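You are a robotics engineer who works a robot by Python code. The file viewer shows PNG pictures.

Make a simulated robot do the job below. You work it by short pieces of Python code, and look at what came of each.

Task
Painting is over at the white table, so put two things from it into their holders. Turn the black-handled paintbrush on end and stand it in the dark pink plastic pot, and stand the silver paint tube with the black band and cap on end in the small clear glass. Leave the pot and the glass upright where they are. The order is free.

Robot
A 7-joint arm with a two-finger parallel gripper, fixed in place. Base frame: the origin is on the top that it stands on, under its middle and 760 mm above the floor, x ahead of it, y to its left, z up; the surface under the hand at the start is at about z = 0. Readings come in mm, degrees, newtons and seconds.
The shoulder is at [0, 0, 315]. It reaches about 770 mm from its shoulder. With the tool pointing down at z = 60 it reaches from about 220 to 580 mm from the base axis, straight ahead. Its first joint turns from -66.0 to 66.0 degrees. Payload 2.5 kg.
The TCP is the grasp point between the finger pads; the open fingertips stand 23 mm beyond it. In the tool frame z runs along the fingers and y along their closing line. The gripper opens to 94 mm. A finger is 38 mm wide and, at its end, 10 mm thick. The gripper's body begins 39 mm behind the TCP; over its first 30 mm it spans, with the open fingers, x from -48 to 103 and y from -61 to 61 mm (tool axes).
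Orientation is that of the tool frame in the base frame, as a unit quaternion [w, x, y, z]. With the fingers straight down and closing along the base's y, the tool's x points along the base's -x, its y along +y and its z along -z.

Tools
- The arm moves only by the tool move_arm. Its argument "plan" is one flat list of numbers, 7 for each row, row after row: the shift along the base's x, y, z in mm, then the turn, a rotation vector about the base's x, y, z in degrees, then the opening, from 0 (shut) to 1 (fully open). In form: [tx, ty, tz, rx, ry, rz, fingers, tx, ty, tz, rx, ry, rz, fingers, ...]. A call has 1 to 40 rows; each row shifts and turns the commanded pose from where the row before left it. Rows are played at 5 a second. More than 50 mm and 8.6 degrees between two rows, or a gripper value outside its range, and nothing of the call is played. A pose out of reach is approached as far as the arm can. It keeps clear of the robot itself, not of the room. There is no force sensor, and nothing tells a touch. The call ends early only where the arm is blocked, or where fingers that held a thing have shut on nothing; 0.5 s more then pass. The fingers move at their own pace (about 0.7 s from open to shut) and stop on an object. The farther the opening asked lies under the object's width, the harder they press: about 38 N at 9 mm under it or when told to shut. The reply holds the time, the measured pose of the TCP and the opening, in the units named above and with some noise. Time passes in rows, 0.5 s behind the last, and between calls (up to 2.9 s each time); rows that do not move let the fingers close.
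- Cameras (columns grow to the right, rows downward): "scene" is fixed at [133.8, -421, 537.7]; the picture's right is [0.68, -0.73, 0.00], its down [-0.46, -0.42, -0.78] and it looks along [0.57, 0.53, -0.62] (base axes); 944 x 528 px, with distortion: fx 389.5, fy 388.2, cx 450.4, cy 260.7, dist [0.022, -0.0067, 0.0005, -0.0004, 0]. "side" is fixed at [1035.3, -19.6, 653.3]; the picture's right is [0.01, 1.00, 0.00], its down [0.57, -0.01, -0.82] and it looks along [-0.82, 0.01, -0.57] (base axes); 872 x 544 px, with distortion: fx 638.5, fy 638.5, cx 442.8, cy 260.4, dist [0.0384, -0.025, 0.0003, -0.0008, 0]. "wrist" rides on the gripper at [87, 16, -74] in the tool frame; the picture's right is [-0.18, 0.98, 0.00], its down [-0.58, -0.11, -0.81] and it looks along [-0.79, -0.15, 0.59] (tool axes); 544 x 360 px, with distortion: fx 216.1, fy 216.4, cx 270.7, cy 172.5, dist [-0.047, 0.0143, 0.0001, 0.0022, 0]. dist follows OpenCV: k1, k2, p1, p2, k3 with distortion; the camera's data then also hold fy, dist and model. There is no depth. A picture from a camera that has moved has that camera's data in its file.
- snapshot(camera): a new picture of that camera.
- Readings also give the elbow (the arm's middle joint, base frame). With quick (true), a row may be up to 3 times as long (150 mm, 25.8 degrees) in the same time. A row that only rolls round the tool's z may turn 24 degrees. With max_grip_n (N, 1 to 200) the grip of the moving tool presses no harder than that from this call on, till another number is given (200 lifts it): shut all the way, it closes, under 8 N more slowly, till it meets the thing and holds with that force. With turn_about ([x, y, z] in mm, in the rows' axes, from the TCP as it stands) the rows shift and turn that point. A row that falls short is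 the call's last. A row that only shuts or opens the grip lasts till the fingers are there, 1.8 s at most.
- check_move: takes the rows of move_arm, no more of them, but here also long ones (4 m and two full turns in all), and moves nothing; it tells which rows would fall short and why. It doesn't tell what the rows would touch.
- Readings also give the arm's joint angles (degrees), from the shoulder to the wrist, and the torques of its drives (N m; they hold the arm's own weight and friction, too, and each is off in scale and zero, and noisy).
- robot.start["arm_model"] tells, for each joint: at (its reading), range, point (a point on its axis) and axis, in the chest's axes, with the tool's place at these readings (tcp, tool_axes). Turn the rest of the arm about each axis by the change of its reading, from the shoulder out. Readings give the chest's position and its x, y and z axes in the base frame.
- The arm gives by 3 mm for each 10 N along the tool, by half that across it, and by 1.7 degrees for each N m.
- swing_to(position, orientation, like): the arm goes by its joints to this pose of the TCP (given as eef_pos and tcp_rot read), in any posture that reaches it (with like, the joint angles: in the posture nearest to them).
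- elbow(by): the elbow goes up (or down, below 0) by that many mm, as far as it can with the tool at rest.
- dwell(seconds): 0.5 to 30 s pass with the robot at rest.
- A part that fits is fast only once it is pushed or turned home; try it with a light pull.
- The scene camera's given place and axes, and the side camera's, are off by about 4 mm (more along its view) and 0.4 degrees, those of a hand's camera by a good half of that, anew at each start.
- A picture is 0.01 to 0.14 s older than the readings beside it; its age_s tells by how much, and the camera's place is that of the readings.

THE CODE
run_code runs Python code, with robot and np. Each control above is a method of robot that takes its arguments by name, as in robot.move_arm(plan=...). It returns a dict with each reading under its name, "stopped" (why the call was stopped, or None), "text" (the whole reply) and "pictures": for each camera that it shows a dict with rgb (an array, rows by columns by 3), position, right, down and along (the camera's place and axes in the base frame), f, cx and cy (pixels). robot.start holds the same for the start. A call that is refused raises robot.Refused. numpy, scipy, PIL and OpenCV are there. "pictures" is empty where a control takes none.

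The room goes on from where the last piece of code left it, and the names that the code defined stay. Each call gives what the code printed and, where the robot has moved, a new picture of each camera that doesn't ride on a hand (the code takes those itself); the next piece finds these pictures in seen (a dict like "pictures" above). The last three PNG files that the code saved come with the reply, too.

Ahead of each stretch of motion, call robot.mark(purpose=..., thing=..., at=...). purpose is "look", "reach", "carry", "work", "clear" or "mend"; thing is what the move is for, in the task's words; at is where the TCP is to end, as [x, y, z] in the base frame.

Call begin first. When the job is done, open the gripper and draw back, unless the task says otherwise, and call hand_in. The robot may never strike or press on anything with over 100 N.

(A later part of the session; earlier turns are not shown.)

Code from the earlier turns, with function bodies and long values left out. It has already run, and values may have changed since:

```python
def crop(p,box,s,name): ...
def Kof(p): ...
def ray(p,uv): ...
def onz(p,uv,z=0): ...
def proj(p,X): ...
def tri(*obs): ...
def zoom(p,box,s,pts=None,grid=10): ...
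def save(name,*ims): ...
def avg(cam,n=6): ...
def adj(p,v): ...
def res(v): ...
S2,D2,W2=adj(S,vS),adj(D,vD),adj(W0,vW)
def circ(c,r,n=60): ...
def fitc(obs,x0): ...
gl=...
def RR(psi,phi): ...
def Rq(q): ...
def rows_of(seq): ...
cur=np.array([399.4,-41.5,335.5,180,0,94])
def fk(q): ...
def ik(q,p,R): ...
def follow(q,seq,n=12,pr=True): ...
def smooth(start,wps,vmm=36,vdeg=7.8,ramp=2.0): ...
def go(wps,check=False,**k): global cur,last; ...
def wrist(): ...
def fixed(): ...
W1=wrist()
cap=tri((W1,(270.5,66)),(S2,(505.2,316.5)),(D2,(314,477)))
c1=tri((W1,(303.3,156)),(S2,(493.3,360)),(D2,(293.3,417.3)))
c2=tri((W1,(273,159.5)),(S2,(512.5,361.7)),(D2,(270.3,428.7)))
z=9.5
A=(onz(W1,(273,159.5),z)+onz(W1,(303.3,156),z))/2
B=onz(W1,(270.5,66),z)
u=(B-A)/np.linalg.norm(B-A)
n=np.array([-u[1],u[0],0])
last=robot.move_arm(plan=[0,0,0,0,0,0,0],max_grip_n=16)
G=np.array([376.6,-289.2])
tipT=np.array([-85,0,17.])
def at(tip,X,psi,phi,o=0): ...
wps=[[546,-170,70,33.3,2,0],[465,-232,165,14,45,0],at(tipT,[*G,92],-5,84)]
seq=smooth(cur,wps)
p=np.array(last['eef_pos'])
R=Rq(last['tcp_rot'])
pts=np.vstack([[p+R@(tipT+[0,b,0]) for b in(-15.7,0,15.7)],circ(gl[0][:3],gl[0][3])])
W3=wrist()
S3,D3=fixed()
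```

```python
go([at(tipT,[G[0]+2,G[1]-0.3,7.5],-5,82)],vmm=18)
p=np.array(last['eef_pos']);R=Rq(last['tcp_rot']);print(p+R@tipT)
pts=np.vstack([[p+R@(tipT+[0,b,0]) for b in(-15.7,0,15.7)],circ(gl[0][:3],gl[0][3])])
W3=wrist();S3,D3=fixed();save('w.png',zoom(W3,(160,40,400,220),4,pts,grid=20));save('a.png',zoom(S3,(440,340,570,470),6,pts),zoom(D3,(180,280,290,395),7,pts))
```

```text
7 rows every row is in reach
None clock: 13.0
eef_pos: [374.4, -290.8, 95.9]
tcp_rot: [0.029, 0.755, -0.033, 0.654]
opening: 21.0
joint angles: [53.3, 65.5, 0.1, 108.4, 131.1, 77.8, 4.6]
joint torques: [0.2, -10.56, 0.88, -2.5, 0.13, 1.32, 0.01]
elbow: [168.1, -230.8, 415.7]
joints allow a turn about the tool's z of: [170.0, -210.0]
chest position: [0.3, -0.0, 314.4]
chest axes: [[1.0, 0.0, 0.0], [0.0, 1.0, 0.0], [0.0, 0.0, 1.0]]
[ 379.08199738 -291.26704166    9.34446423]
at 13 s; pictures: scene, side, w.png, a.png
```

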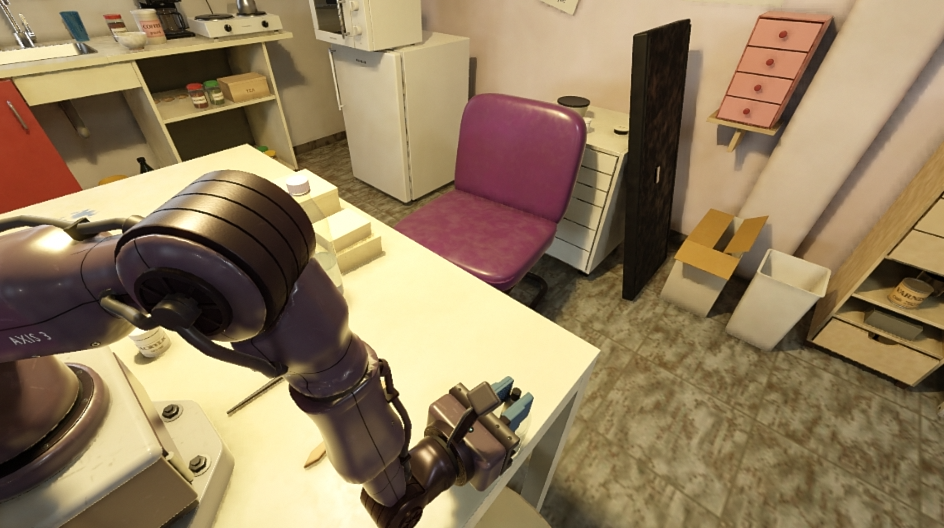

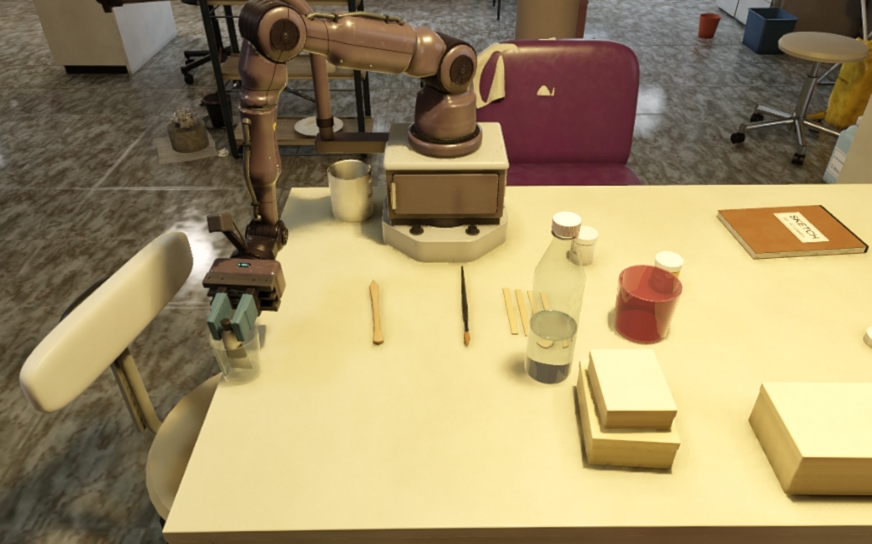

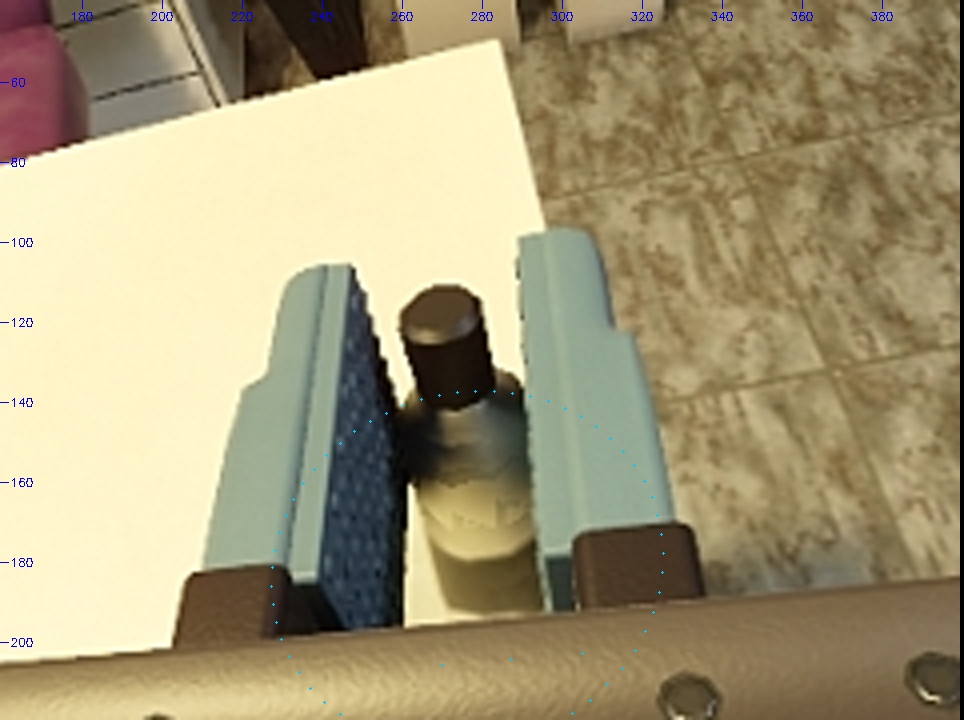

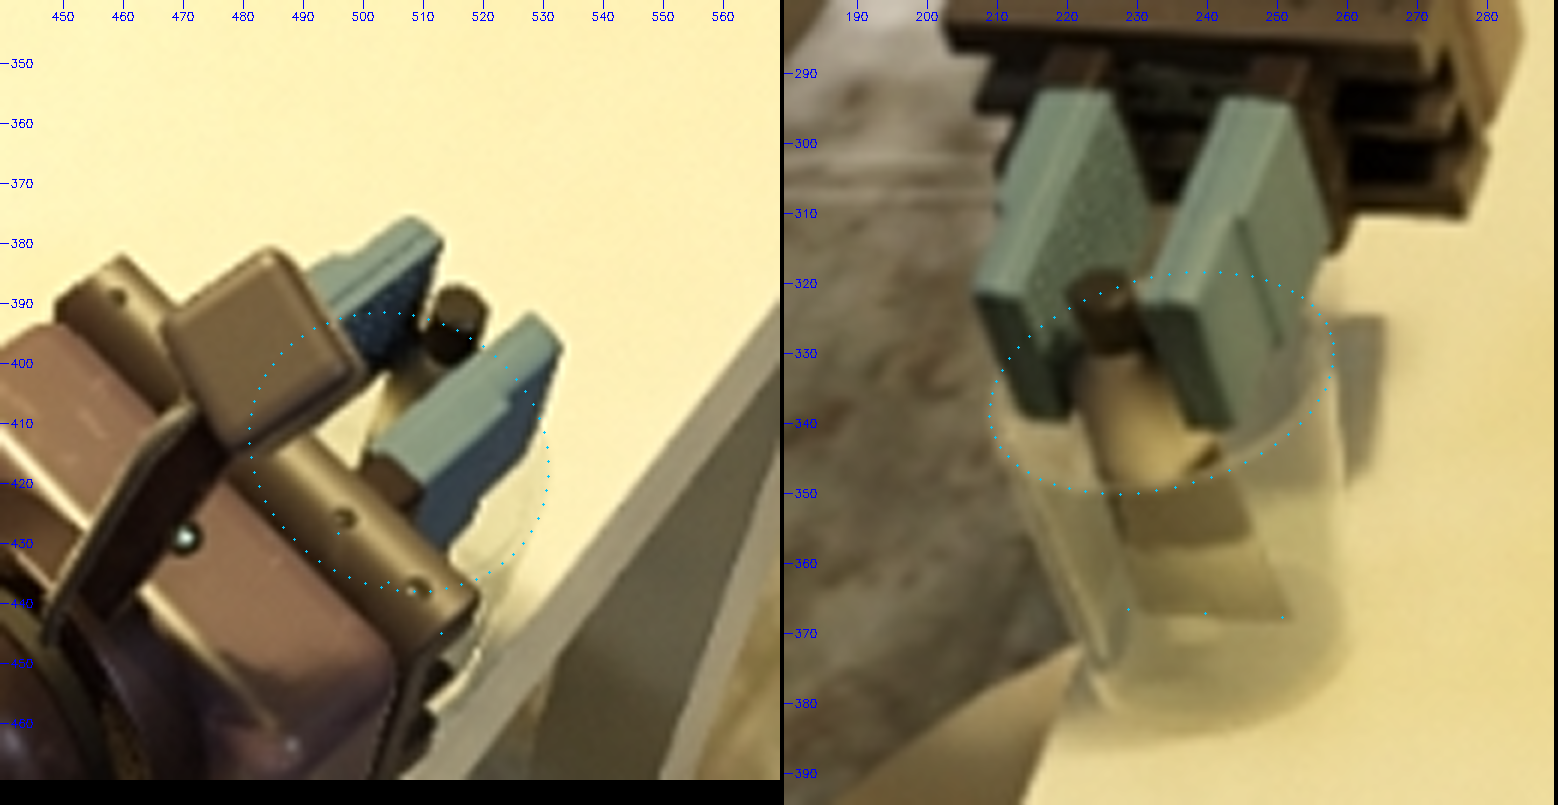

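```python
end=[350,-280,160,-5,76,38]
robot.mark(purpose='clear',thing='silver paint tube',at=end[:3])
s0=cur.copy();s1=s0.copy();s1[2]-=1.5;s1[5]=28;s2=s1.copy();s2[5]=38
seq=np.vstack([s0,s1,s2,smooth(s2,[[366,-288,122,-5,82,38],end],vmm=24)])
rows=rows_of(seq);print(robot.check_move(plan=rows.ravel().tolist())['text'])
last=robot.move_arm(plan=rows.ravel().tolist());cur=seq[-1].copy();print(last['stopped'],last['text'])
pts=circ(gl[0][:3],gl[0][3]);S3,D3=fixed();save('a.png',zoom(S3,(440,340,570,470),6,pts),zoom(D3,(180,280,290,395),7,pts))
```

```text
every row is in reach
None clock: 15.2
eef_pos: [350.8, -281.6, 160.5]
tcp_rot: [0.026, 0.788, -0.034, 0.614]
opening: 38.1
joint angles: [53.1, 48.6, -2.3, 120.9, 127.6, 70.5, 9.7]
joint torques: [0.57, -10.1, 0.56, -2.23, 0.13, 1.14, 0.04]
elbow: [148.5, -192.9, 491.8]
joints allow a turn about the tool's z of: [160.0, -230.0]
chest position: [0.3, -0.0, 314.4]
chest axes: [[1.0, 0.0, 0.0], [0.0, 1.0, 0.0], [0.0, 0.0, 1.0]]
at 15 s; pictures: scene, side, a.png
```

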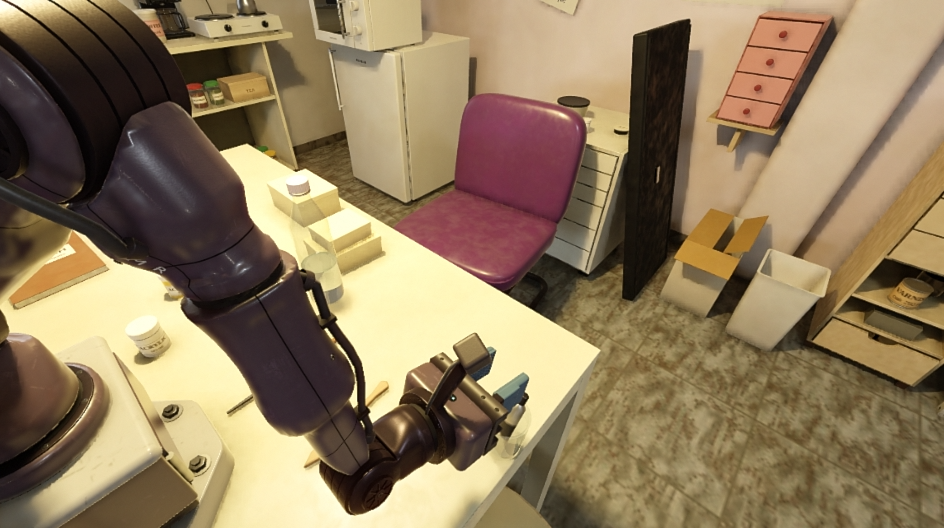

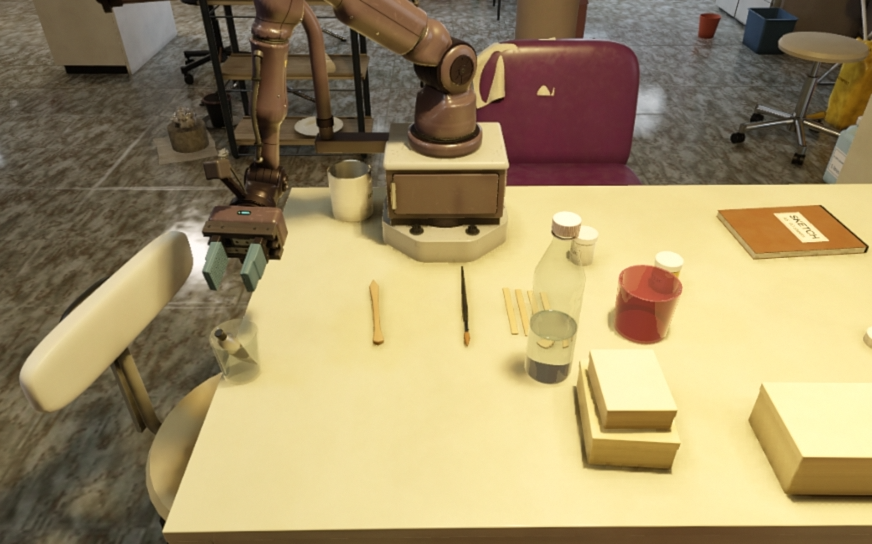

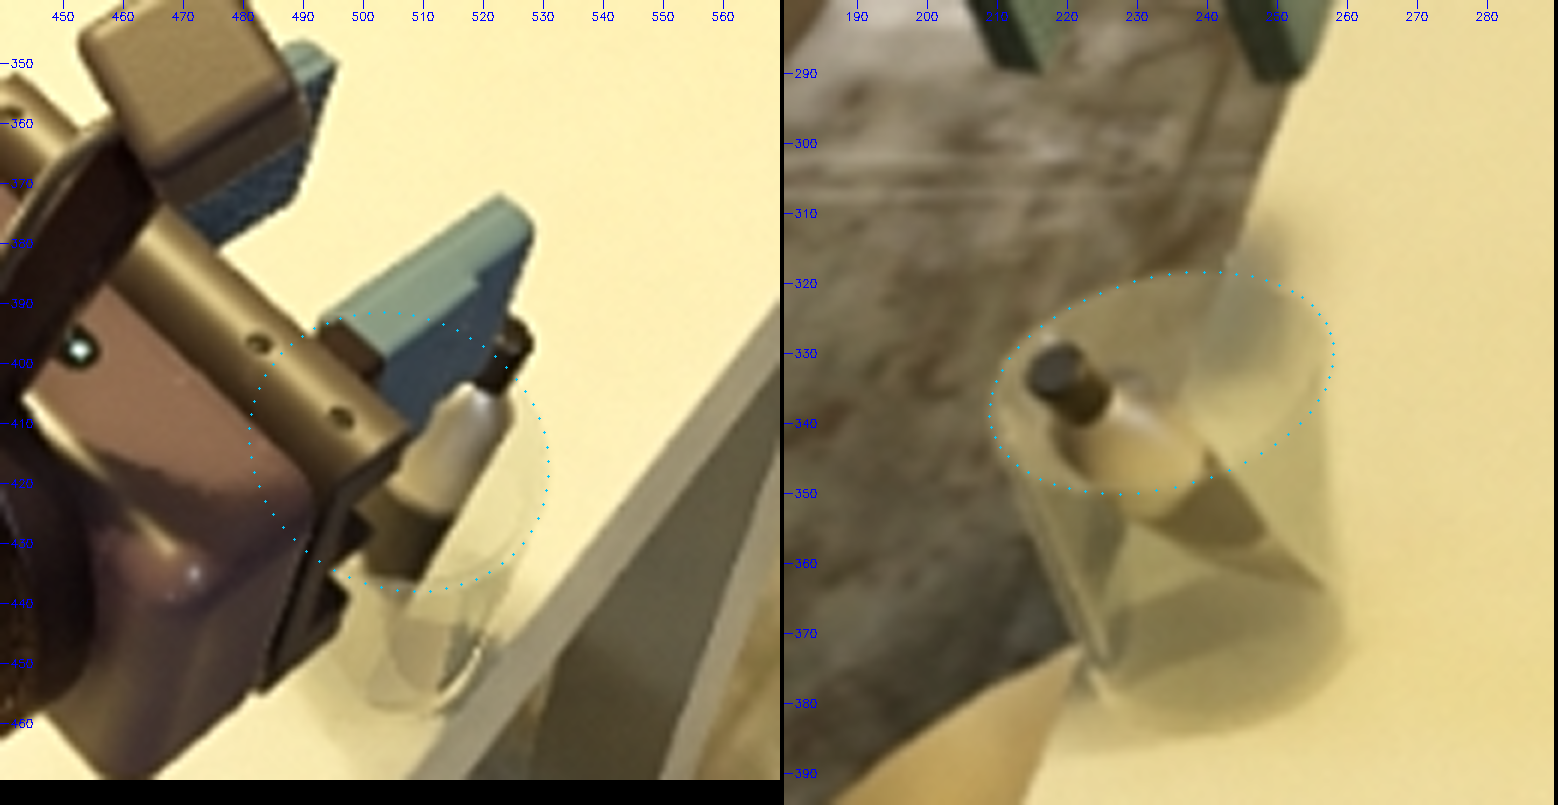

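```python
wps=[[322,-175,155,-3,33,36],[274,-20,110,0,4,34],[262,29.4,62,0,0,34]]
Pc=np.array([288.5,297.8]);tipB=np.array([-125.4,0,19.5])
rest=[[262,29.4,24.3,0,0,30],[264,32,70,0,0,0],[258,115,165,35,12,0],[268,215,222,58,42,0],at(tipB,[*Pc,105],62,70),at(tipB,[*Pc,4],62,65)]
follow(last['joint angles'],[cur]+wps+rest)
t=robot.check_move(plan=rows_of(np.vstack([smooth(cur,wps),rest])).ravel().tolist())['text'];print(t)
if 'every row' in t:
    robot.mark(purpose='reach',thing='black-handled paintbrush',at=[262,29.4,24.3])
    go(wps)
    W4=wrist();S3,D3=fixed()
    pts=np.array([[x,29.4,4.5] for x in np.linspace(136.6,334,15)])
    save('w.png',zoom(W4,(150,0,400,220),5,pts,grid=20))
    p=np.array(last['eef_pos']);R=Rq(last['tcp_rot']);o=last['opening']/2
    pts=np.vstack([pts,[p+R@np.array([a,b,23]) for a in(-19,19) for b in(-o-10,-o,o,o+10)]])
    save('a.png',zoom(S3,(215,290,350,425),6,pts),zoom(D3,(420,240,510,355),7,pts))
```

```text
[ 322. -175.  155.   -3.   33.] [ 38.  26.   2. 134. 116.  19.  33.] elb [124. -98. 571.] wr [ 229. -170.  298.] 0.0
[274. -20. 110.   0.   4.] [ 27.  31.  24. 138. 127. -15.  45.] elb [161. -70. 560.] wr [262. -20. 281.] 0.0
[262.  29.  62.   0.   0.] [  5.  40.  12. 136. 122.  -9.  62.] elb [213. -13. 527.] wr [262.  29. 233.] 0.0
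[262.  29.  24.   0.   0.] [ -9.  48.  -2. 133. 120.   2.  67.] elb [239.  35. 496.] wr [262.  29. 195.] 0.0
[264.  32.  70.   0.   0.] [  8.  39.  15. 136. 123. -11.  61.] elb [208. -21. 532.] wr [264.  32. 241.] 0.001
[258. 115. 165.  35.  12.] [ 21.  21.  46. 142. 131. -17.  33.] elb [125. -26. 588.] wr [229.  95. 332.] 0.001
[268. 215. 222.  58.  42.] [ -0.  12.  31. 143. 129.  17.  25.] elb [ 84.  15. 604.] wr [207. 118. 349.] 0.001
[300. 319. 230.  62.  70.] [-17.  31.  24. 133. 155.  49.  -4.] elb [166.  61. 559.] wr [225. 178. 288.] 0.0
[305. 329. 126.  62.  65.] [-22.  51.  19. 126. 158.  54. -12.] elb [228. 100. 485.] wr [232. 192. 198.] 0.001
every row is in reach
15 rows every row is in reach
None clock: 18.7
eef_pos: [264.0, 29.2, 62.8]
tcp_rot: [-0.001, 1.0, 0.0, 0.0]
opening: 34.9
joint angles: [-18.0, 40.1, -12.3, 135.6, 58.5, 9.4, 130.5]
joint torques: [0.73, -7.97, -0.31, -1.43, 0.04, 0.01, -0.04]
elbow: [205.5, 58.3, 525.6]
joints allow a turn about the tool's z of: [60.0, -360.0]
chest position: [0.3, -0.0, 314.4]
chest axes: [[1.0, 0.0, 0.0], [0.0, 1.0, 0.0], [0.0, 0.0, 1.0]]
at 19 s; pictures: scene, side, w.png, a.png
```

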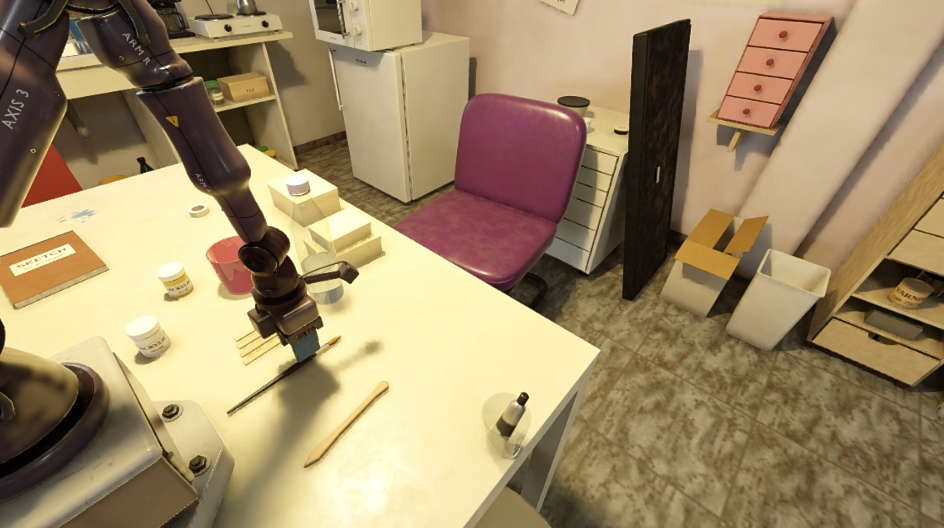

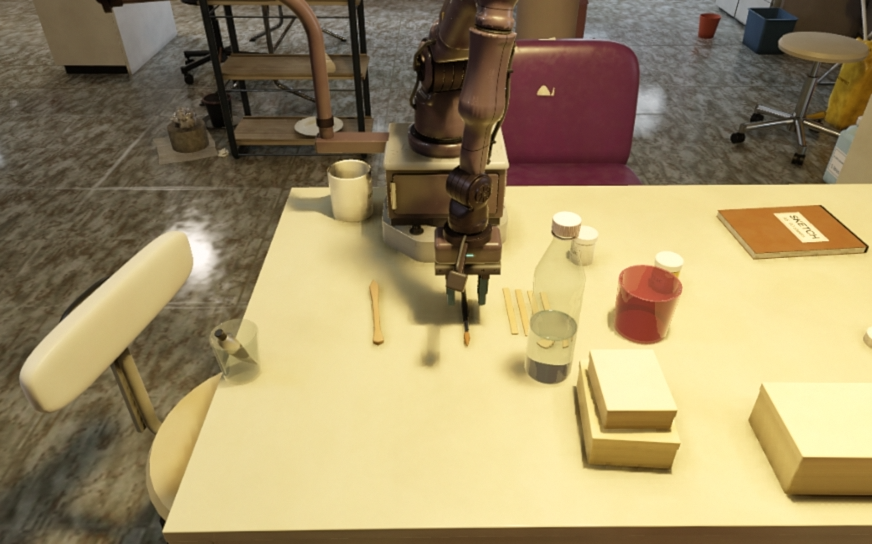

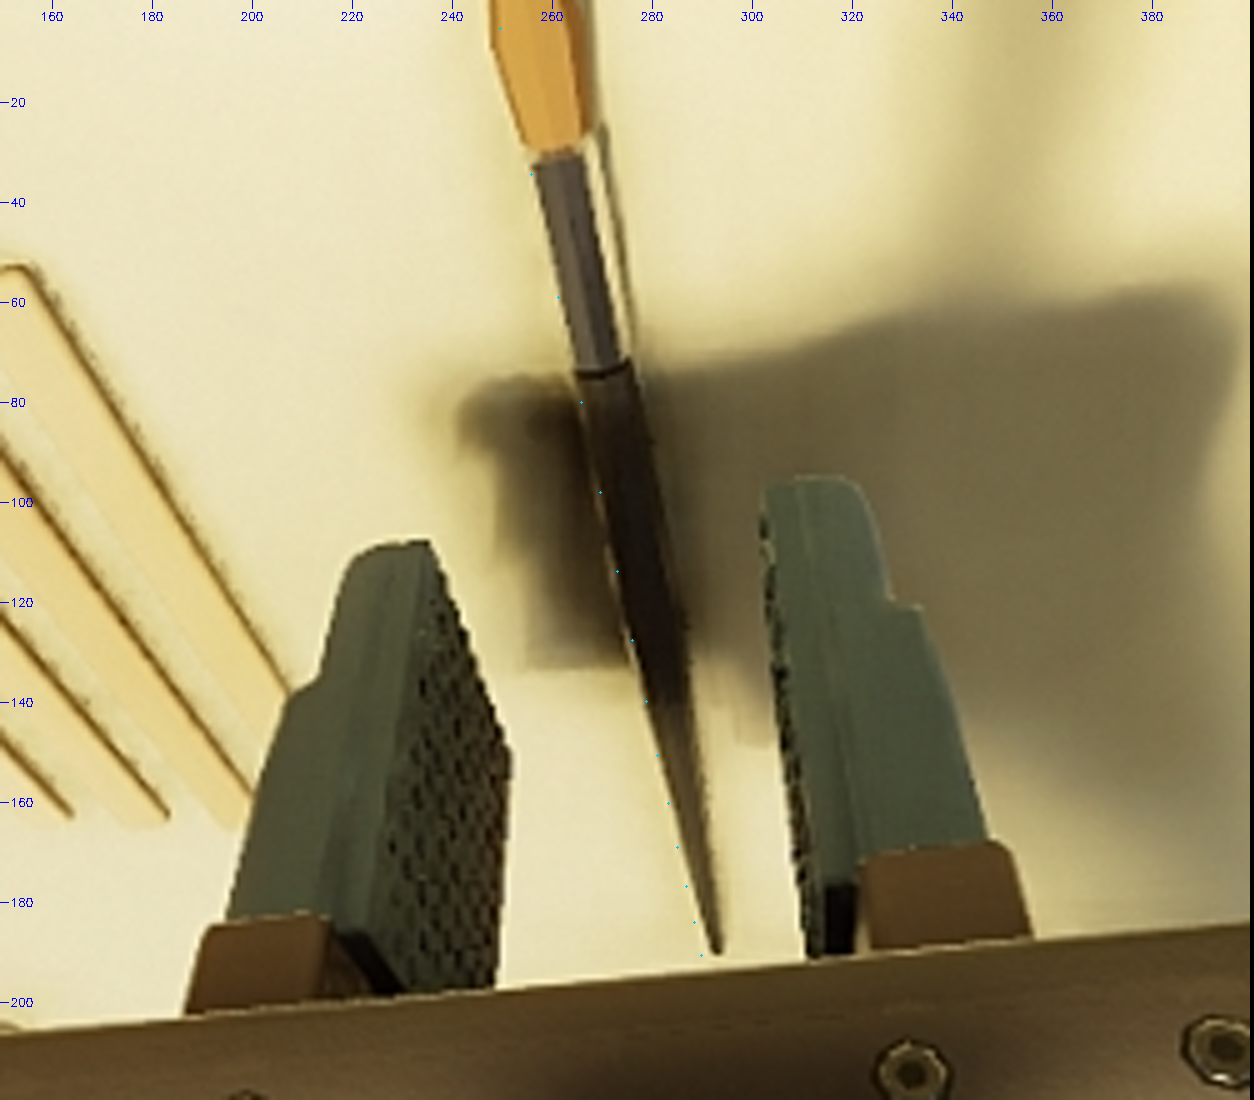

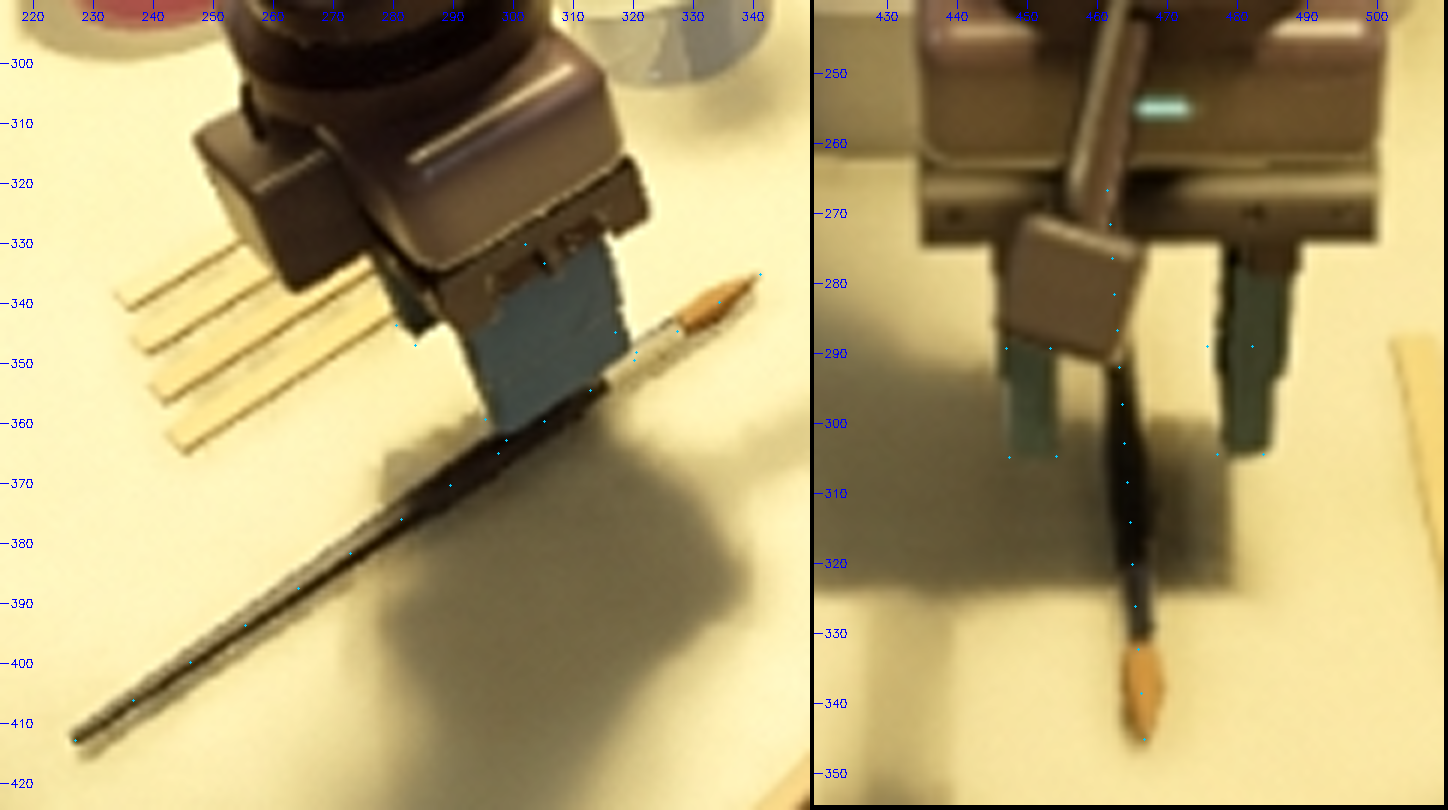

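```python
g=[261,29.2,23.7,0,0,28]
rest[0]=g
t=robot.check_move(plan=rows_of(np.vstack([cur,rest])).ravel().tolist())['text'];print(t)
if 'every row' in t:
    go([g],vmm=16)
    last=robot.move_arm(plan=[0,0,0,0,0,0,0],max_grip_n=16);cur[5]=0;print(last['stopped'],last['text'])
    W4=wrist();S3,D3=fixed()
    save('w.png',zoom(W4,(170,40,380,220),5,grid=20))
    pts=np.array([[x,29.4,4.5] for x in np.linspace(136.6,334,15)])
    save('a.png',zoom(S3,(215,290,350,425),6,pts),zoom(D3,(420,240,510,355),7,pts))
```

```text
every row is in reach
5 rows every row is in reach
None clock: 20.1
eef_pos: [261.3, 27.5, 22.9]
tcp_rot: [-0.001, 1.0, -0.001, 0.0]
opening: 27.8
joint angles: [-3.5, 48.0, 2.5, 133.0, 61.1, -2.1, 124.3]
joint torques: [-0.13, -8.38, 0.3, -0.76, 0.08, 0.12, 0.06]
elbow: [237.9, 16.4, 496.9]
joints allow a turn about the tool's z of: [80.0, -360.0]
chest position: [0.3, -0.0, 314.4]
chest axes: [[1.0, 0.0, 0.0], [0.0, 1.0, 0.0], [0.0, 0.0, 1.0]]
None clock: 21.5
eef_pos: [261.3, 27.6, 23.0]
tcp_rot: [-0.001, 1.0, -0.001, 0.0]
opening: 8.1
joint angles: [-3.5, 48.0, 2.6, 133.0, 61.1, -2.1, 124.3]
joint torques: [0.31, -7.95, 0.12, -0.93, 0.01, 0.08, 0.03]
elbow: [237.9, 16.4, 496.9]
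joints allow a turn about the tool's z of: [80.0, -360.0]
chest position: [0.3, -0.0, 314.4]
chest axes: [[1.0, 0.0, 0.0], [0.0, 1.0, 0.0], [0.0, 0.0, 1.0]]
at 22 s; pictures: scene, side, w.png, a.png
```

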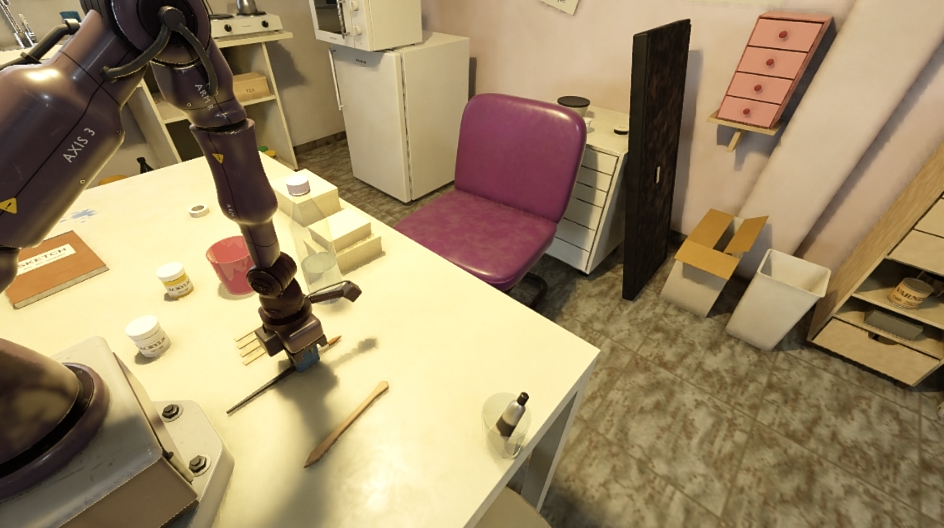

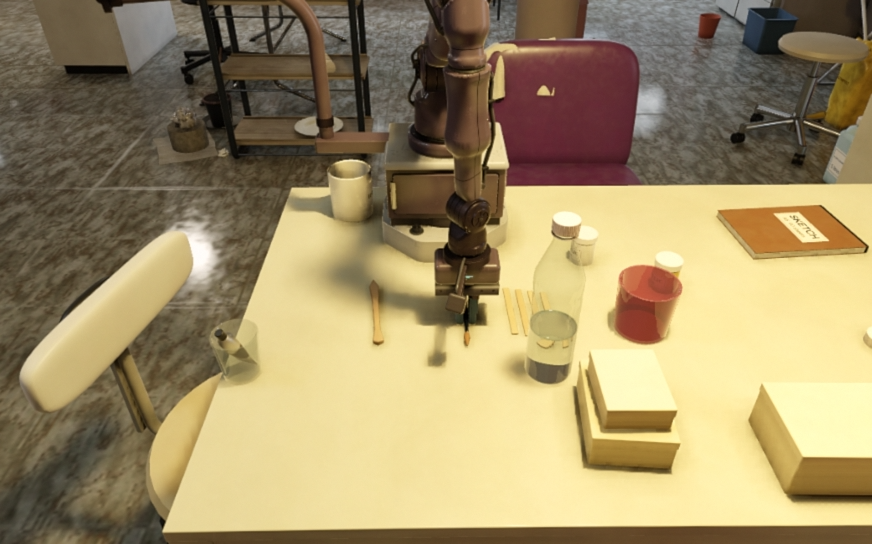

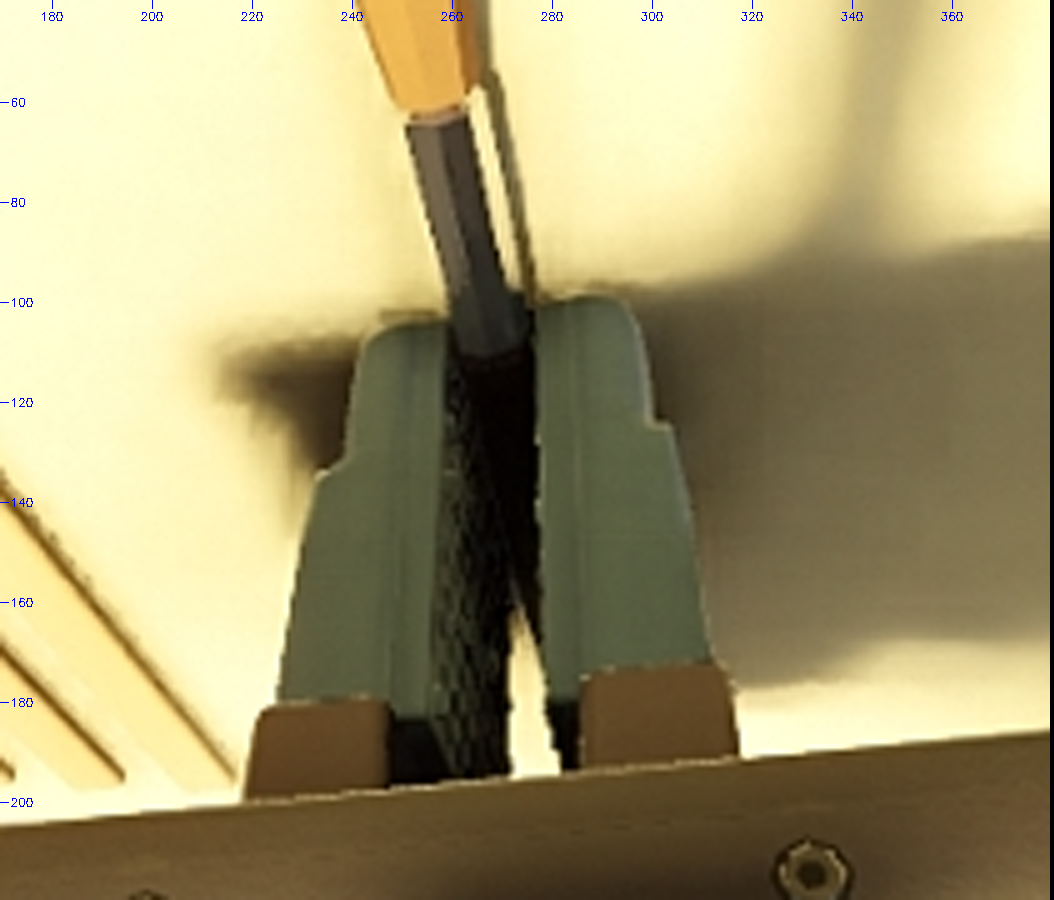

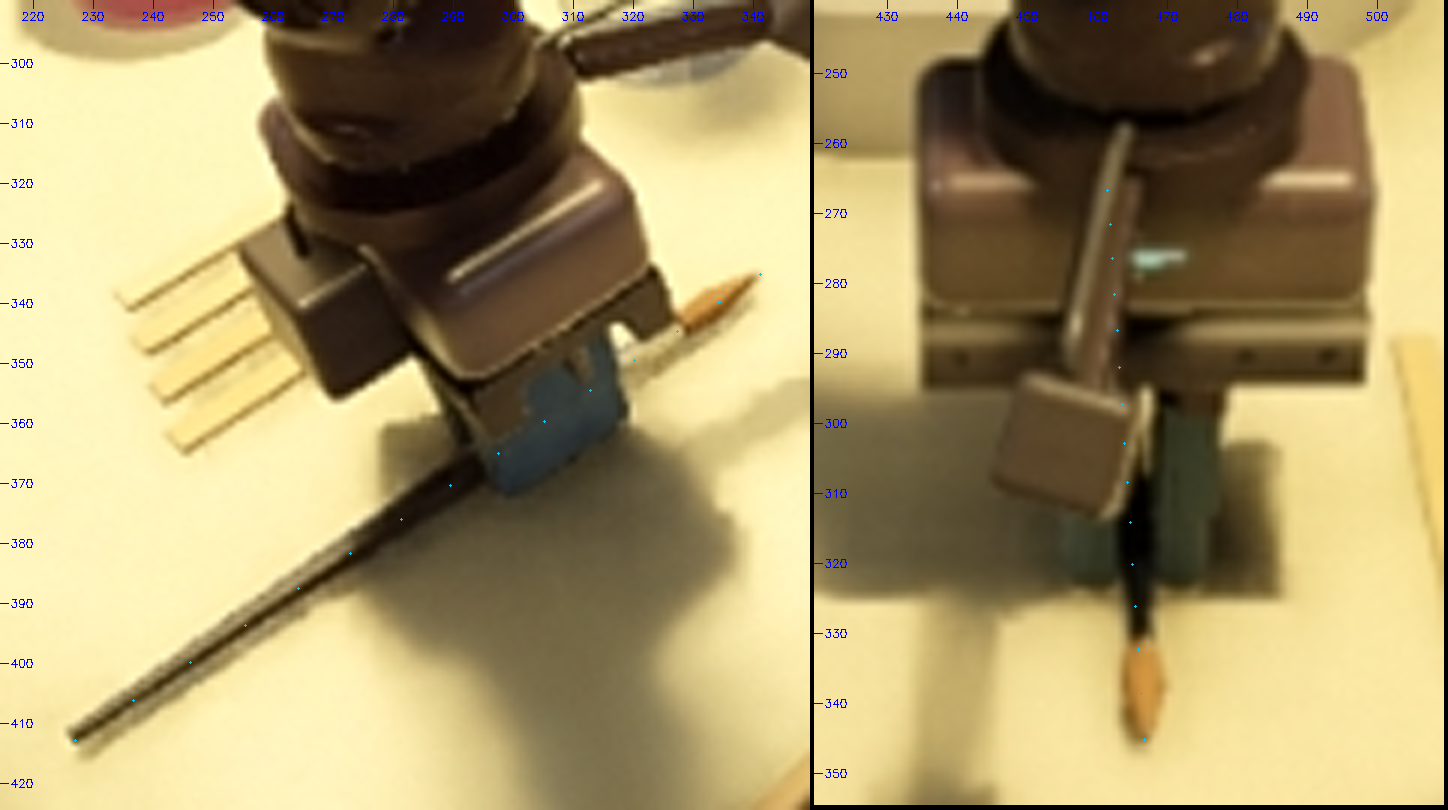

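```python
tipB=np.array([-124.7,0,18.5])
def boxpts(xs,ys,zs,n=4): return np.array([[x,y,z] for x in np.linspace(*xs,n) for y in np.linspace(*ys,n) for z in np.linspace(*zs,n)])
HAND=np.vstack([boxpts((-19,19),(-22,22),(-39,23)),boxpts((-28,28),(-55,55),(-100,-39)),boxpts((-50,-25),(-18,18),(-80,-39)),boxpts((78,116),(-4,36),(-102,-60)),boxpts((20,95),(0,25),(-120,-95),3),boxpts((-35,35),(-35,35),(-200,-100))])
BR=np.array([[x,0,18.5] for x in np.linspace(-124.7,73,25)])
def dcyl(X,c,r,h):
    a=np.linalg.norm(X[:,:2]-c,axis=1)-r;b=X[:,2]-h
    return np.where((a<0)&(b<0),np.maximum(a,b),np.hypot(np.maximum(a,0),np.maximum(b,0))).min()
def report(seq):
    for s in seq:
        R=RR(*s[3:5]);H=s[:3]+HAND@R.T;B=s[:3]+BR@R.T
        bot=lambda X:min(dcyl(X,[380,141],36,190),dcyl(X,[380,141],27,210),dcyl(X,[380,141],17,252))
        w=s[:3]-171*R[:,2]
        print(s[:5].round(),'bottle %.0f %.0f pot %.0f %.0f jar %.0f base %.0f wr-sh %.0f'%(bot(H),bot(B),dcyl(H,Pc,45,84),dcyl(B,Pc,45,84),dcyl(B,[110,242],26,56),min(dcyl(B,[0,0],125,45),dcyl(B,[0,0],120,200)),np.linalg.norm(w-[0,0,315])),'foot',B[0].round())
wps=[[260,30,70,0,0,0],[250,52,170,12,4,0],[240,125,225,42,20,0],[262,228,236,59,46,0],at(tipB,[*Pc,106],62,70)]
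seq=go(wps,check=True);report(seq);follow(last['joint angles'],[cur]+wps)
print(robot.check_move(plan=rows_of(np.vstack([seq,at(tipB,[*Pc,4],62,65)])).ravel().tolist())['text'])
```

```text
18 rows every row is in reach
[261.  29.  24.   0.   0.] bottle 71 85 pot 169 224 jar 188 base 14 wr-sh 289 foot [136.  29.   5.]
[261.  29.  33.   0.   0.] bottle 71 85 pot 169 224 jar 188 base 14 wr-sh 285 foot [136.  29.  14.]
[260.  30.  59.   0.   0.] bottle 71 85 pot 169 223 jar 188 base 14 wr-sh 275 foot [136.  30.  41.]
[259.  32.  94.   1.   0.] bottle 67 82 pot 173 220 jar 188 base 17 wr-sh 264 foot [134.  30.  75.]
[255.  38. 129.   5.   1.] bottle 54 74 pot 179 213 jar 195 base 15 wr-sh 254 foot [131.  29. 107.]
[251.  48. 162.  10.   3.] bottle 48 61 pot 189 204 jar 206 base 12 wr-sh 246 foot [130.  27. 137.]
[247.  63. 186.  17.   6.] bottle 35 47 pot 184 193 jar 212 base 13 wr-sh 240 foot [131.  26. 154.]
[244.  77. 201.  24.   9.] bottle 39 39 pot 178 183 jar 214 base 18 wr-sh 236 foot [135.  28. 163.]
[242.  93. 212.  31.  13.] bottle 51 43 pot 172 175 jar 211 base 25 wr-sh 231 foot [141.  32. 167.]
[240. 110. 221.  38.  17.] bottle 65 56 pot 167 170 jar 206 base 35 wr-sh 228 foot [150.  41. 167.]
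[240. 131. 226.  44.  21.] bottle 73 73 pot 159 167 jar 195 base 50 wr-sh 225 foot [161.  56. 163.]
[243. 154. 230.  49.  27.] bottle 74 92 pot 153 161 jar 181 base 72 wr-sh 225 foot [176.  77. 157.]
[249. 178. 233.  53.  33.] bottle 75 101 pot 143 151 jar 165 base 98 wr-sh 227 foot [192. 103. 149.]
[255. 205. 235.  57.  40.] bottle 76 106 pot 132 132 jar 148 base 129 wr-sh 231 foot [210. 134. 141.]
[263. 233. 236.  59.  47.] bottle 76 111 pot 124 103 jar 134 base 165 wr-sh 238 foot [227. 172. 132.]
[274. 262. 235.  61.  55.] bottle 74 116 pot 122 63 jar 131 base 205 wr-sh 249 foot [246. 212. 123.]
[286. 291. 233.  62.  62.] bottle 78 124 pot 121 30 jar 143 base 249 wr-sh 266 foot [267. 255. 114.]
[297. 313. 230.  62.  68.] bottle 79 139 pot 115 24 jar 161 base 283 wr-sh 282 foot [283. 287. 108.]
[300. 320. 230.  62.  70.] bottle 79 146 pot 112 22 jar 169 base 295 wr-sh 288 foot [289. 298. 106.]
[260.  30.  70.   0.   0.] [-21.  39. -15. 137.  59.  11. 131.] elb [196.  68. 533.] wr [260.  30. 241.] 0.001
[250.  52. 170.  12.   4.] [-53.  17. -44. 142.  31.  24. 151.] elb [ 80.  74. 596.] wr [238.  50. 341.] 0.0
[240. 125. 225.  42.  20.] [-64.  -2. -40. 146.  17.  17. 146.] elb [ 20.   2. 616.] wr [196.  86. 386.] 0.001
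[262. 228. 236.  59.  46.] [-64.  10. -34. 144. 122.  29.  38.] elb [ 46.  60. 607.] wr [199. 123. 355.] 0.001
[300. 320. 230.  62.  70.] [-64.  32. -28. 133. 150.  60.  22.] elb [ 91. 155. 557.] wr [225. 178. 288.] 0.001
every row is in reach
at 22 s; pictures: scene, side
```

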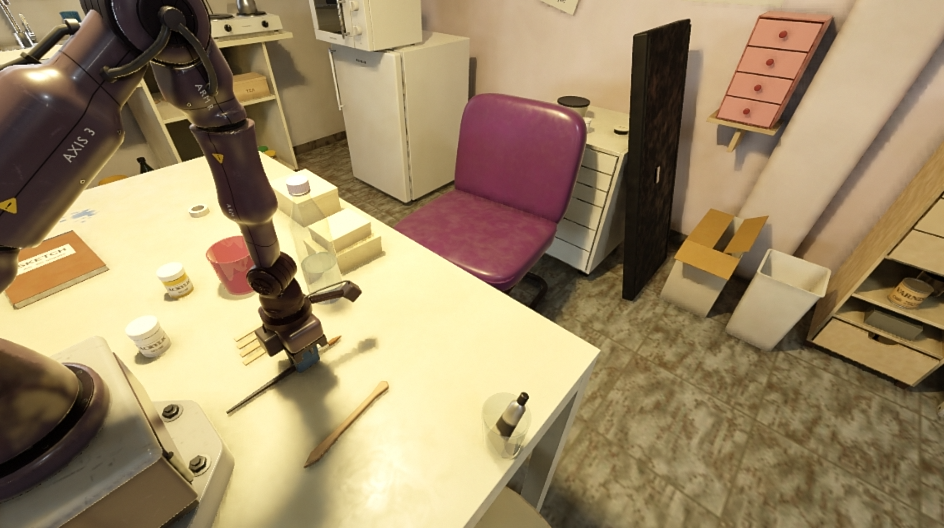

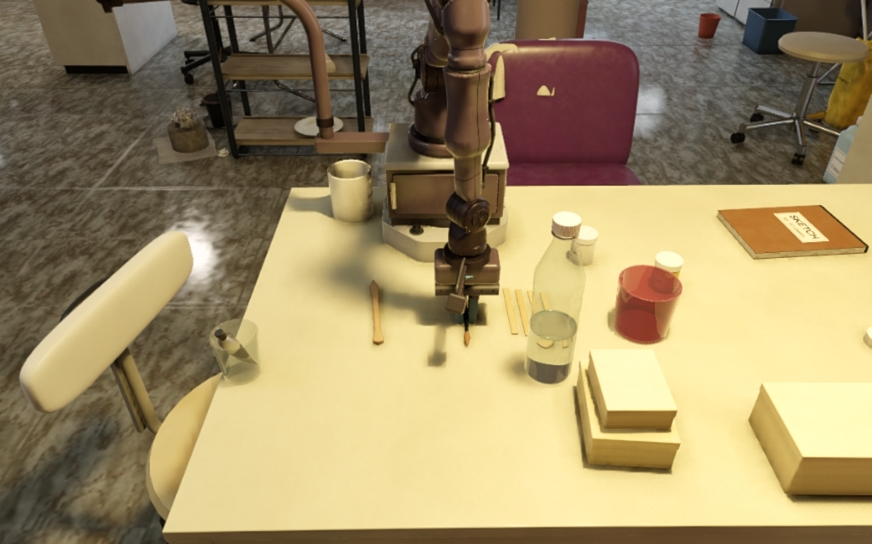

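```python
print(onz(D2,(445,262),0),onz(D2,(445,241.5),46))
for wps in ([[262,29,70,0,0,0],[260,40,175,12,4,0],[253,118,230,44,20,0],[268,230,238,60,46,0],at(tipB,[*Pc,108],62,70)],
            [[263,28,70,0,0,0],[262,34,160,14,4,0],[255,105,222,48,20,0],[266,225,238,64,46,0],at(tipB,[*Pc,108],66,70)]):
    seq=go(wps,check=True,vdeg=7);report(seq);follow(last['joint angles'],seq,n=2)
```

```text
5.] bottle 48 55 pot 199 212 jar 228 base 22 wr-sh 251 foot [141.  12. 156.]
[258.  56. 200.  22.   8.] bottle 39 42 pot 194 203 jar 232 base 26 wr-sh 247 foot [145.  11. 165.]
[256.  70. 211.  28.  10.] bottle 45 36 pot 188 194 jar 231 base 31 wr-sh 244 foot [150.  14. 170.]
[255.  85. 220.  34.  13.] bottle 56 39 pot 182 186 jar 228 base 39 wr-sh 241 foot [157.  20. 173.]
[253. 102. 226.  40.  17.] bottle 67 47 pot 174 179 jar 221 base 48 wr-sh 239 foot [166.  29. 173.]
[253. 122. 231.  45.  21.] bottle 64 62 pot 166 174 jar 211 base 61 wr-sh 237 foot [175.  44. 169.]
[255. 144. 233.  50.  26.] bottle 64 79 pot 158 167 jar 197 base 78 wr-sh 235 foot [187.  65. 162.]
[257. 168. 235.  54.  31.] bottle 67 90 pot 149 157 jar 180 base 99 wr-sh 236 foot [200.  90. 155.]
[261. 193. 237.  57.  37.] bottle 68 97 pot 137 141 jar 163 base 124 wr-sh 238 foot [213. 119. 147.]
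[266. 219. 238.  59.  43.] bottle 70 102 pot 128 118 jar 147 base 152 wr-sh 242 foot [226. 152. 139.]
[272. 245. 238.  61.  50.] bottle 72 110 pot 124 88 jar 136 base 184 wr-sh 248 foot [239. 188. 131.]
[280. 271. 237.  61.  57.] bottle 74 115 pot 124 53 jar 136 base 219 wr-sh 257 foot [254. 224. 122.]
[290. 296. 234.  62.  63.] bottle 79 126 pot 123 31 jar 148 base 256 wr-sh 271 foot [271. 261. 115.]
[298. 314. 232.  62.  68.] bottle 80 140 pot 116 26 jar 163 base 285 wr-sh 283 foot [284. 289. 110.]
[300. 320. 232.  62.  70.] bottle 80 146 pot 114 24 jar 169 base 295 wr-sh 288 foot [288. 298. 108.]
[261.  29.  32.   0.   0.] [ -6.  46.  -0. 134.  62.   0. 125.] elb [234.  26. 503.] wr [261.  29. 203.] 0.001
[262.  29.  58.   0.   0.] [-17.  41. -11. 136.  61.   8. 128.] elb [208.  59. 524.] wr [262.  29. 229.] 0.0
[262.  30.  93.   1.   0.] [-29.  35. -24. 138.  54.  16. 135.] elb [173.  83. 547.] wr [261.  30. 264.] 0.0
[261.  32. 127.   4.   1.] [-38.  28. -33. 139.  45.  21. 141.] elb [137.  88. 569.] wr [258.  32. 298.] 0.0
[261.  37. 162.   9.   3.] [-47.  21. -42. 140.  35.  25. 146.] elb [ 99.  80. 588.] wr [252.  35. 332.] 0.0
[259.  45. 186.  15.   5.] [-54.  14. -47. 141.  26.  26. 149.] elb [ 71.  63. 601.] wr [244.  41. 356.] 0.0
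[258.  56. 200.  22.   8.] [-59.   9. -49. 142.  20.  26. 151.] elb [ 52.  46. 608.] wr [236.  48. 370.] 0.0
[256.  70. 211.  28.  10.] [-62.   5. -49. 143.  16.  25. 151.] elb [ 39.  29. 612.] wr [229.  55. 379.] 0.001
[255.  85. 220.  34.  13.] [-63.   2. -48. 143.  14.  23. 150.] elb [ 31.  16. 614.] wr [222.  63. 386.] 0.001
[253. 102. 226.  40.  17.] [-64.  -0. -46. 144.  16.  22. 144.] elb [ 25.   7. 615.] wr [216.  71. 390.] 0.0
[253. 122. 231.  45.  21.] [-64.  -1. -43. 144.  25.  19. 134.] elb [ 23.   5. 615.] wr [210.  79. 390.] 0.0
[255. 144. 233.  50.  26.] [-64.  -0. -41. 144.  43.  17. 114.] elb [ 25.  10. 615.] wr [206.  88. 387.] 0.0
[257. 168. 235.  54.  31.] [-64.   2. -39. 144.  68.  17.  88.] elb [ 29.  20. 614.] wr [205.  97. 382.] 0.0
[261. 193. 237.  57.  37.] [-63.   5. -37. 144.  93.  20.  63.] elb [ 36.  35. 612.] wr [205. 106. 374.] 0.0
[266. 219. 238.  59.  43.] [-64.   9. -36. 143. 112.  26.  46.] elb [ 44.  54. 608.] wr [206. 118. 362.] 0.0
[272. 245. 238.  61.  50.] [-64.  14. -33. 142. 126.  34.  35.] elb [ 54.  76. 601.] wr [207. 132. 348.] 0.0
[280. 271. 237.  61.  57.] [-64.  19. -31. 140. 136.  43.  28.] elb [ 66. 102. 591.] wr [211. 146. 331.] 0.0
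[290. 296. 234.  62.  63.] [-64.  25. -30. 137. 144.  52.  25.] elb [ 78. 128. 576.] wr [218. 161. 311.] 0.0
[298. 314. 232.  62.  68.] [-64.  30. -28. 134. 149.  58.  23.] elb [ 87. 148. 563.] wr [223. 174. 295.] 0.0
[300. 320. 232.  62.  70.] [-64.  32. -28. 133. 150.  60.  23.] elb [ 90. 154. 558.] wr [225. 178. 290.] 0.0
20 rows every row is in reach
[261.  29.  24.   0.   0.] bottle 71 85 pot 169 224 jar 188 base 14 wr-sh 289 foot [136.  29.   5.]
[262.  29.  32.   0.   0.] bottle 71 85 pot 169 224 jar 189 base 15 wr-sh 286 foot [137.  29.  14.]
[263.  28.  58.   0.   0.] bottle 70 85 pot 170 225 jar 190 base 16 wr-sh 278 foot [138.  28.  40.]
[263.  28.  93.   1.   0.] bottle 70 83 pot 175 224 jar 193 base 21 wr-sh 268 foot [138.  26.  74.]
[263.  30. 127.   6.   2.] bottle 58 76 pot 185 220 jar 207 base 20 wr-sh 260 foot [139.  16. 105.]
[262.  33. 156.  13.   4.] bottle 54 66 pot 196 215 jar 224 base 22 wr-sh 254 foot [142.   6. 130.]
[261.  39. 175.  19.   6.] bottle 48 56 pot 199 209 jar 234 base 26 wr-sh 249 foot [146.  -1. 144.]
[260.  48. 188.  26.   8.] bottle 36 44 pot 195 201 jar 238 base 31 wr-sh 245 foot [151.  -4. 153.]
[258.  60. 200.  32.  11.] bottle 39 36 pot 190 192 jar 238 base 37 wr-sh 241 foot [157.  -3. 159.]
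[257.  74. 209.  38.  13.] bottle 48 36 pot 183 183 jar 234 base 44 wr-sh 238 foot [164.   2. 162.]
[255.  90. 217.  44.  17.] bottle 58 44 pot 176 176 jar 228 base 53 wr-sh 236 foot [173.  11. 163.]
[255. 109. 223.  49.  21.] bottle 62 57 pot 168 172 jar 220 base 65 wr-sh 234 foot [183.  26. 161.]
[256. 132. 228.  54.  26.] bottle 60 75 pot 160 168 jar 207 base 80 wr-sh 234 foot [194.  48. 157.]
[258. 157. 233.  58.  31.] bottle 64 87 pot 152 160 jar 191 base 99 wr-sh 235 foot [206.  75. 152.]
[261. 185. 236.  61.  37.] bottle 65 94 pot 140 146 jar 172 base 123 wr-sh 238 foot [218. 107. 146.]
[264. 213. 238.  63.  43.] bottle 67 100 pot 130 123 jar 153 base 150 wr-sh 243 foot [229. 143. 139.]
[269. 241. 238.  65.  50.] bottle 69 107 pot 125 92 jar 140 base 182 wr-sh 248 foot [241. 182. 131.]
[277. 269. 237.  65.  57.] bottle 73 112 pot 124 55 jar 138 base 217 wr-sh 259 foot [255. 220. 123.]
[288. 295. 235.  66.  63.] bottle 76 124 pot 123 31 jar 148 base 255 wr-sh 274 foot [271. 259. 115.]
[296. 315. 232.  66.  68.] bottle 76 140 pot 116 26 jar 163 base 285 wr-sh 287 foot [284. 288. 110.]
[299. 321. 232.  66.  70.] bottle 75 146 pot 114 24 jar 169 base 295 wr-sh 292 foot [288. 298. 108.]
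[262.  29.  32.   0.   0.] [ -6.  46.  -0. 134.  62.   0. 124.] elb [234.  26. 503.] wr [261.  29. 203.] 0.001
[263.  28.  58.   0.   0.] [-17.  41. -11. 135.  61.   8. 128.] elb [209.  59. 524.] wr [263.  28. 229.] 0.0
[263.  28.  93.   1.   0.] [-28.  35. -23. 138.  54.  16. 134.] elb [174.  81. 547.] wr [262.  28. 264.] 0.0
[263.  30. 127.   6.   2.] [-37.  28. -32. 139.  45.  20. 138.] elb [138.  84. 569.] wr [258.  30. 298.] 0.0
[262.  33. 156.  13.   4.] [-43.  21. -38. 141.  37.  23. 140.] elb [106.  75. 587.] wr [252.  31. 327.] 0.0
[261.  39. 175.  19.   6.] [-46.  16. -41. 142.  31.  23. 140.] elb [ 84.  62. 598.] wr [245.  33. 345.] 0.0
[260.  48. 188.  26.   8.] [-49.  12. -42. 143.  26.  23. 139.] elb [ 66.  48. 605.] wr [238.  37. 358.] 0.001
[258.  60. 200.  32.  11.] [-51.   8. -42. 143.  24.  23. 137.] elb [ 52.  35. 610.] wr [231.  43. 368.] 0.001
[257.  74. 209.  38.  13.] [-52.   4. -40. 144.  23.  22. 133.] elb [ 41.  23. 612.] wr [225.  49. 375.] 0.001
[255.  90. 217.  44.  17.] [-52.   2. -38. 144.  27.  21. 126.] elb [ 34.  16. 614.] wr [220.  56. 380.] 0.0
[255. 109. 223.  49.  21.] [-52.   1. -36. 145.  36.  20. 115.] elb [ 29.  12. 615.] wr [215.  63. 383.] 0.0
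[256. 132. 228.  54.  26.] [-53.   1. -34. 145.  51.  20.  99.] elb [ 29.  13. 615.] wr [212.  72. 382.] 0.0
[258. 157. 233.  58.  31.] [-53.   2. -32. 144.  69.  20.  80.] elb [ 33.  20. 614.] wr [211.  83. 379.] 0.0
[261. 185. 236.  61.  37.] [-53.   5. -30. 144.  88.  23.  62.] elb [ 40.  31. 612.] wr [211.  95. 372.] 0.0
[264. 213. 238.  63.  43.] [-54.   8. -28. 143. 105.  29.  46.] elb [ 50.  46. 608.] wr [212. 108. 362.] 0.0
[269. 241. 238.  65.  50.] [-55.  13. -27. 142. 120.  35.  35.] elb [ 61.  67. 602.] wr [213. 123. 348.] 0.0
[277. 269. 237.  65.  57.] [-57.  18. -26. 140. 130.  44.  28.] elb [ 75.  92. 592.] wr [218. 139. 331.] 0.0
[288. 295. 235.  66.  63.] [-57.  24. -24. 136. 138.  52.  24.] elb [ 89. 117. 578.] wr [225. 156. 312.] 0.0
[296. 315. 232.  66.  68.] [-57.  29. -23. 133. 143.  58.  22.] elb [100. 135. 565.] wr [231. 169. 296.] 0.0
[299. 321. 232.  66.  70.] [-57.  31. -22. 132. 144.  60.  21.] elb [104. 141. 560.] wr [233. 174. 290.] 0.0
at 22 s; pictures: scene, side
```

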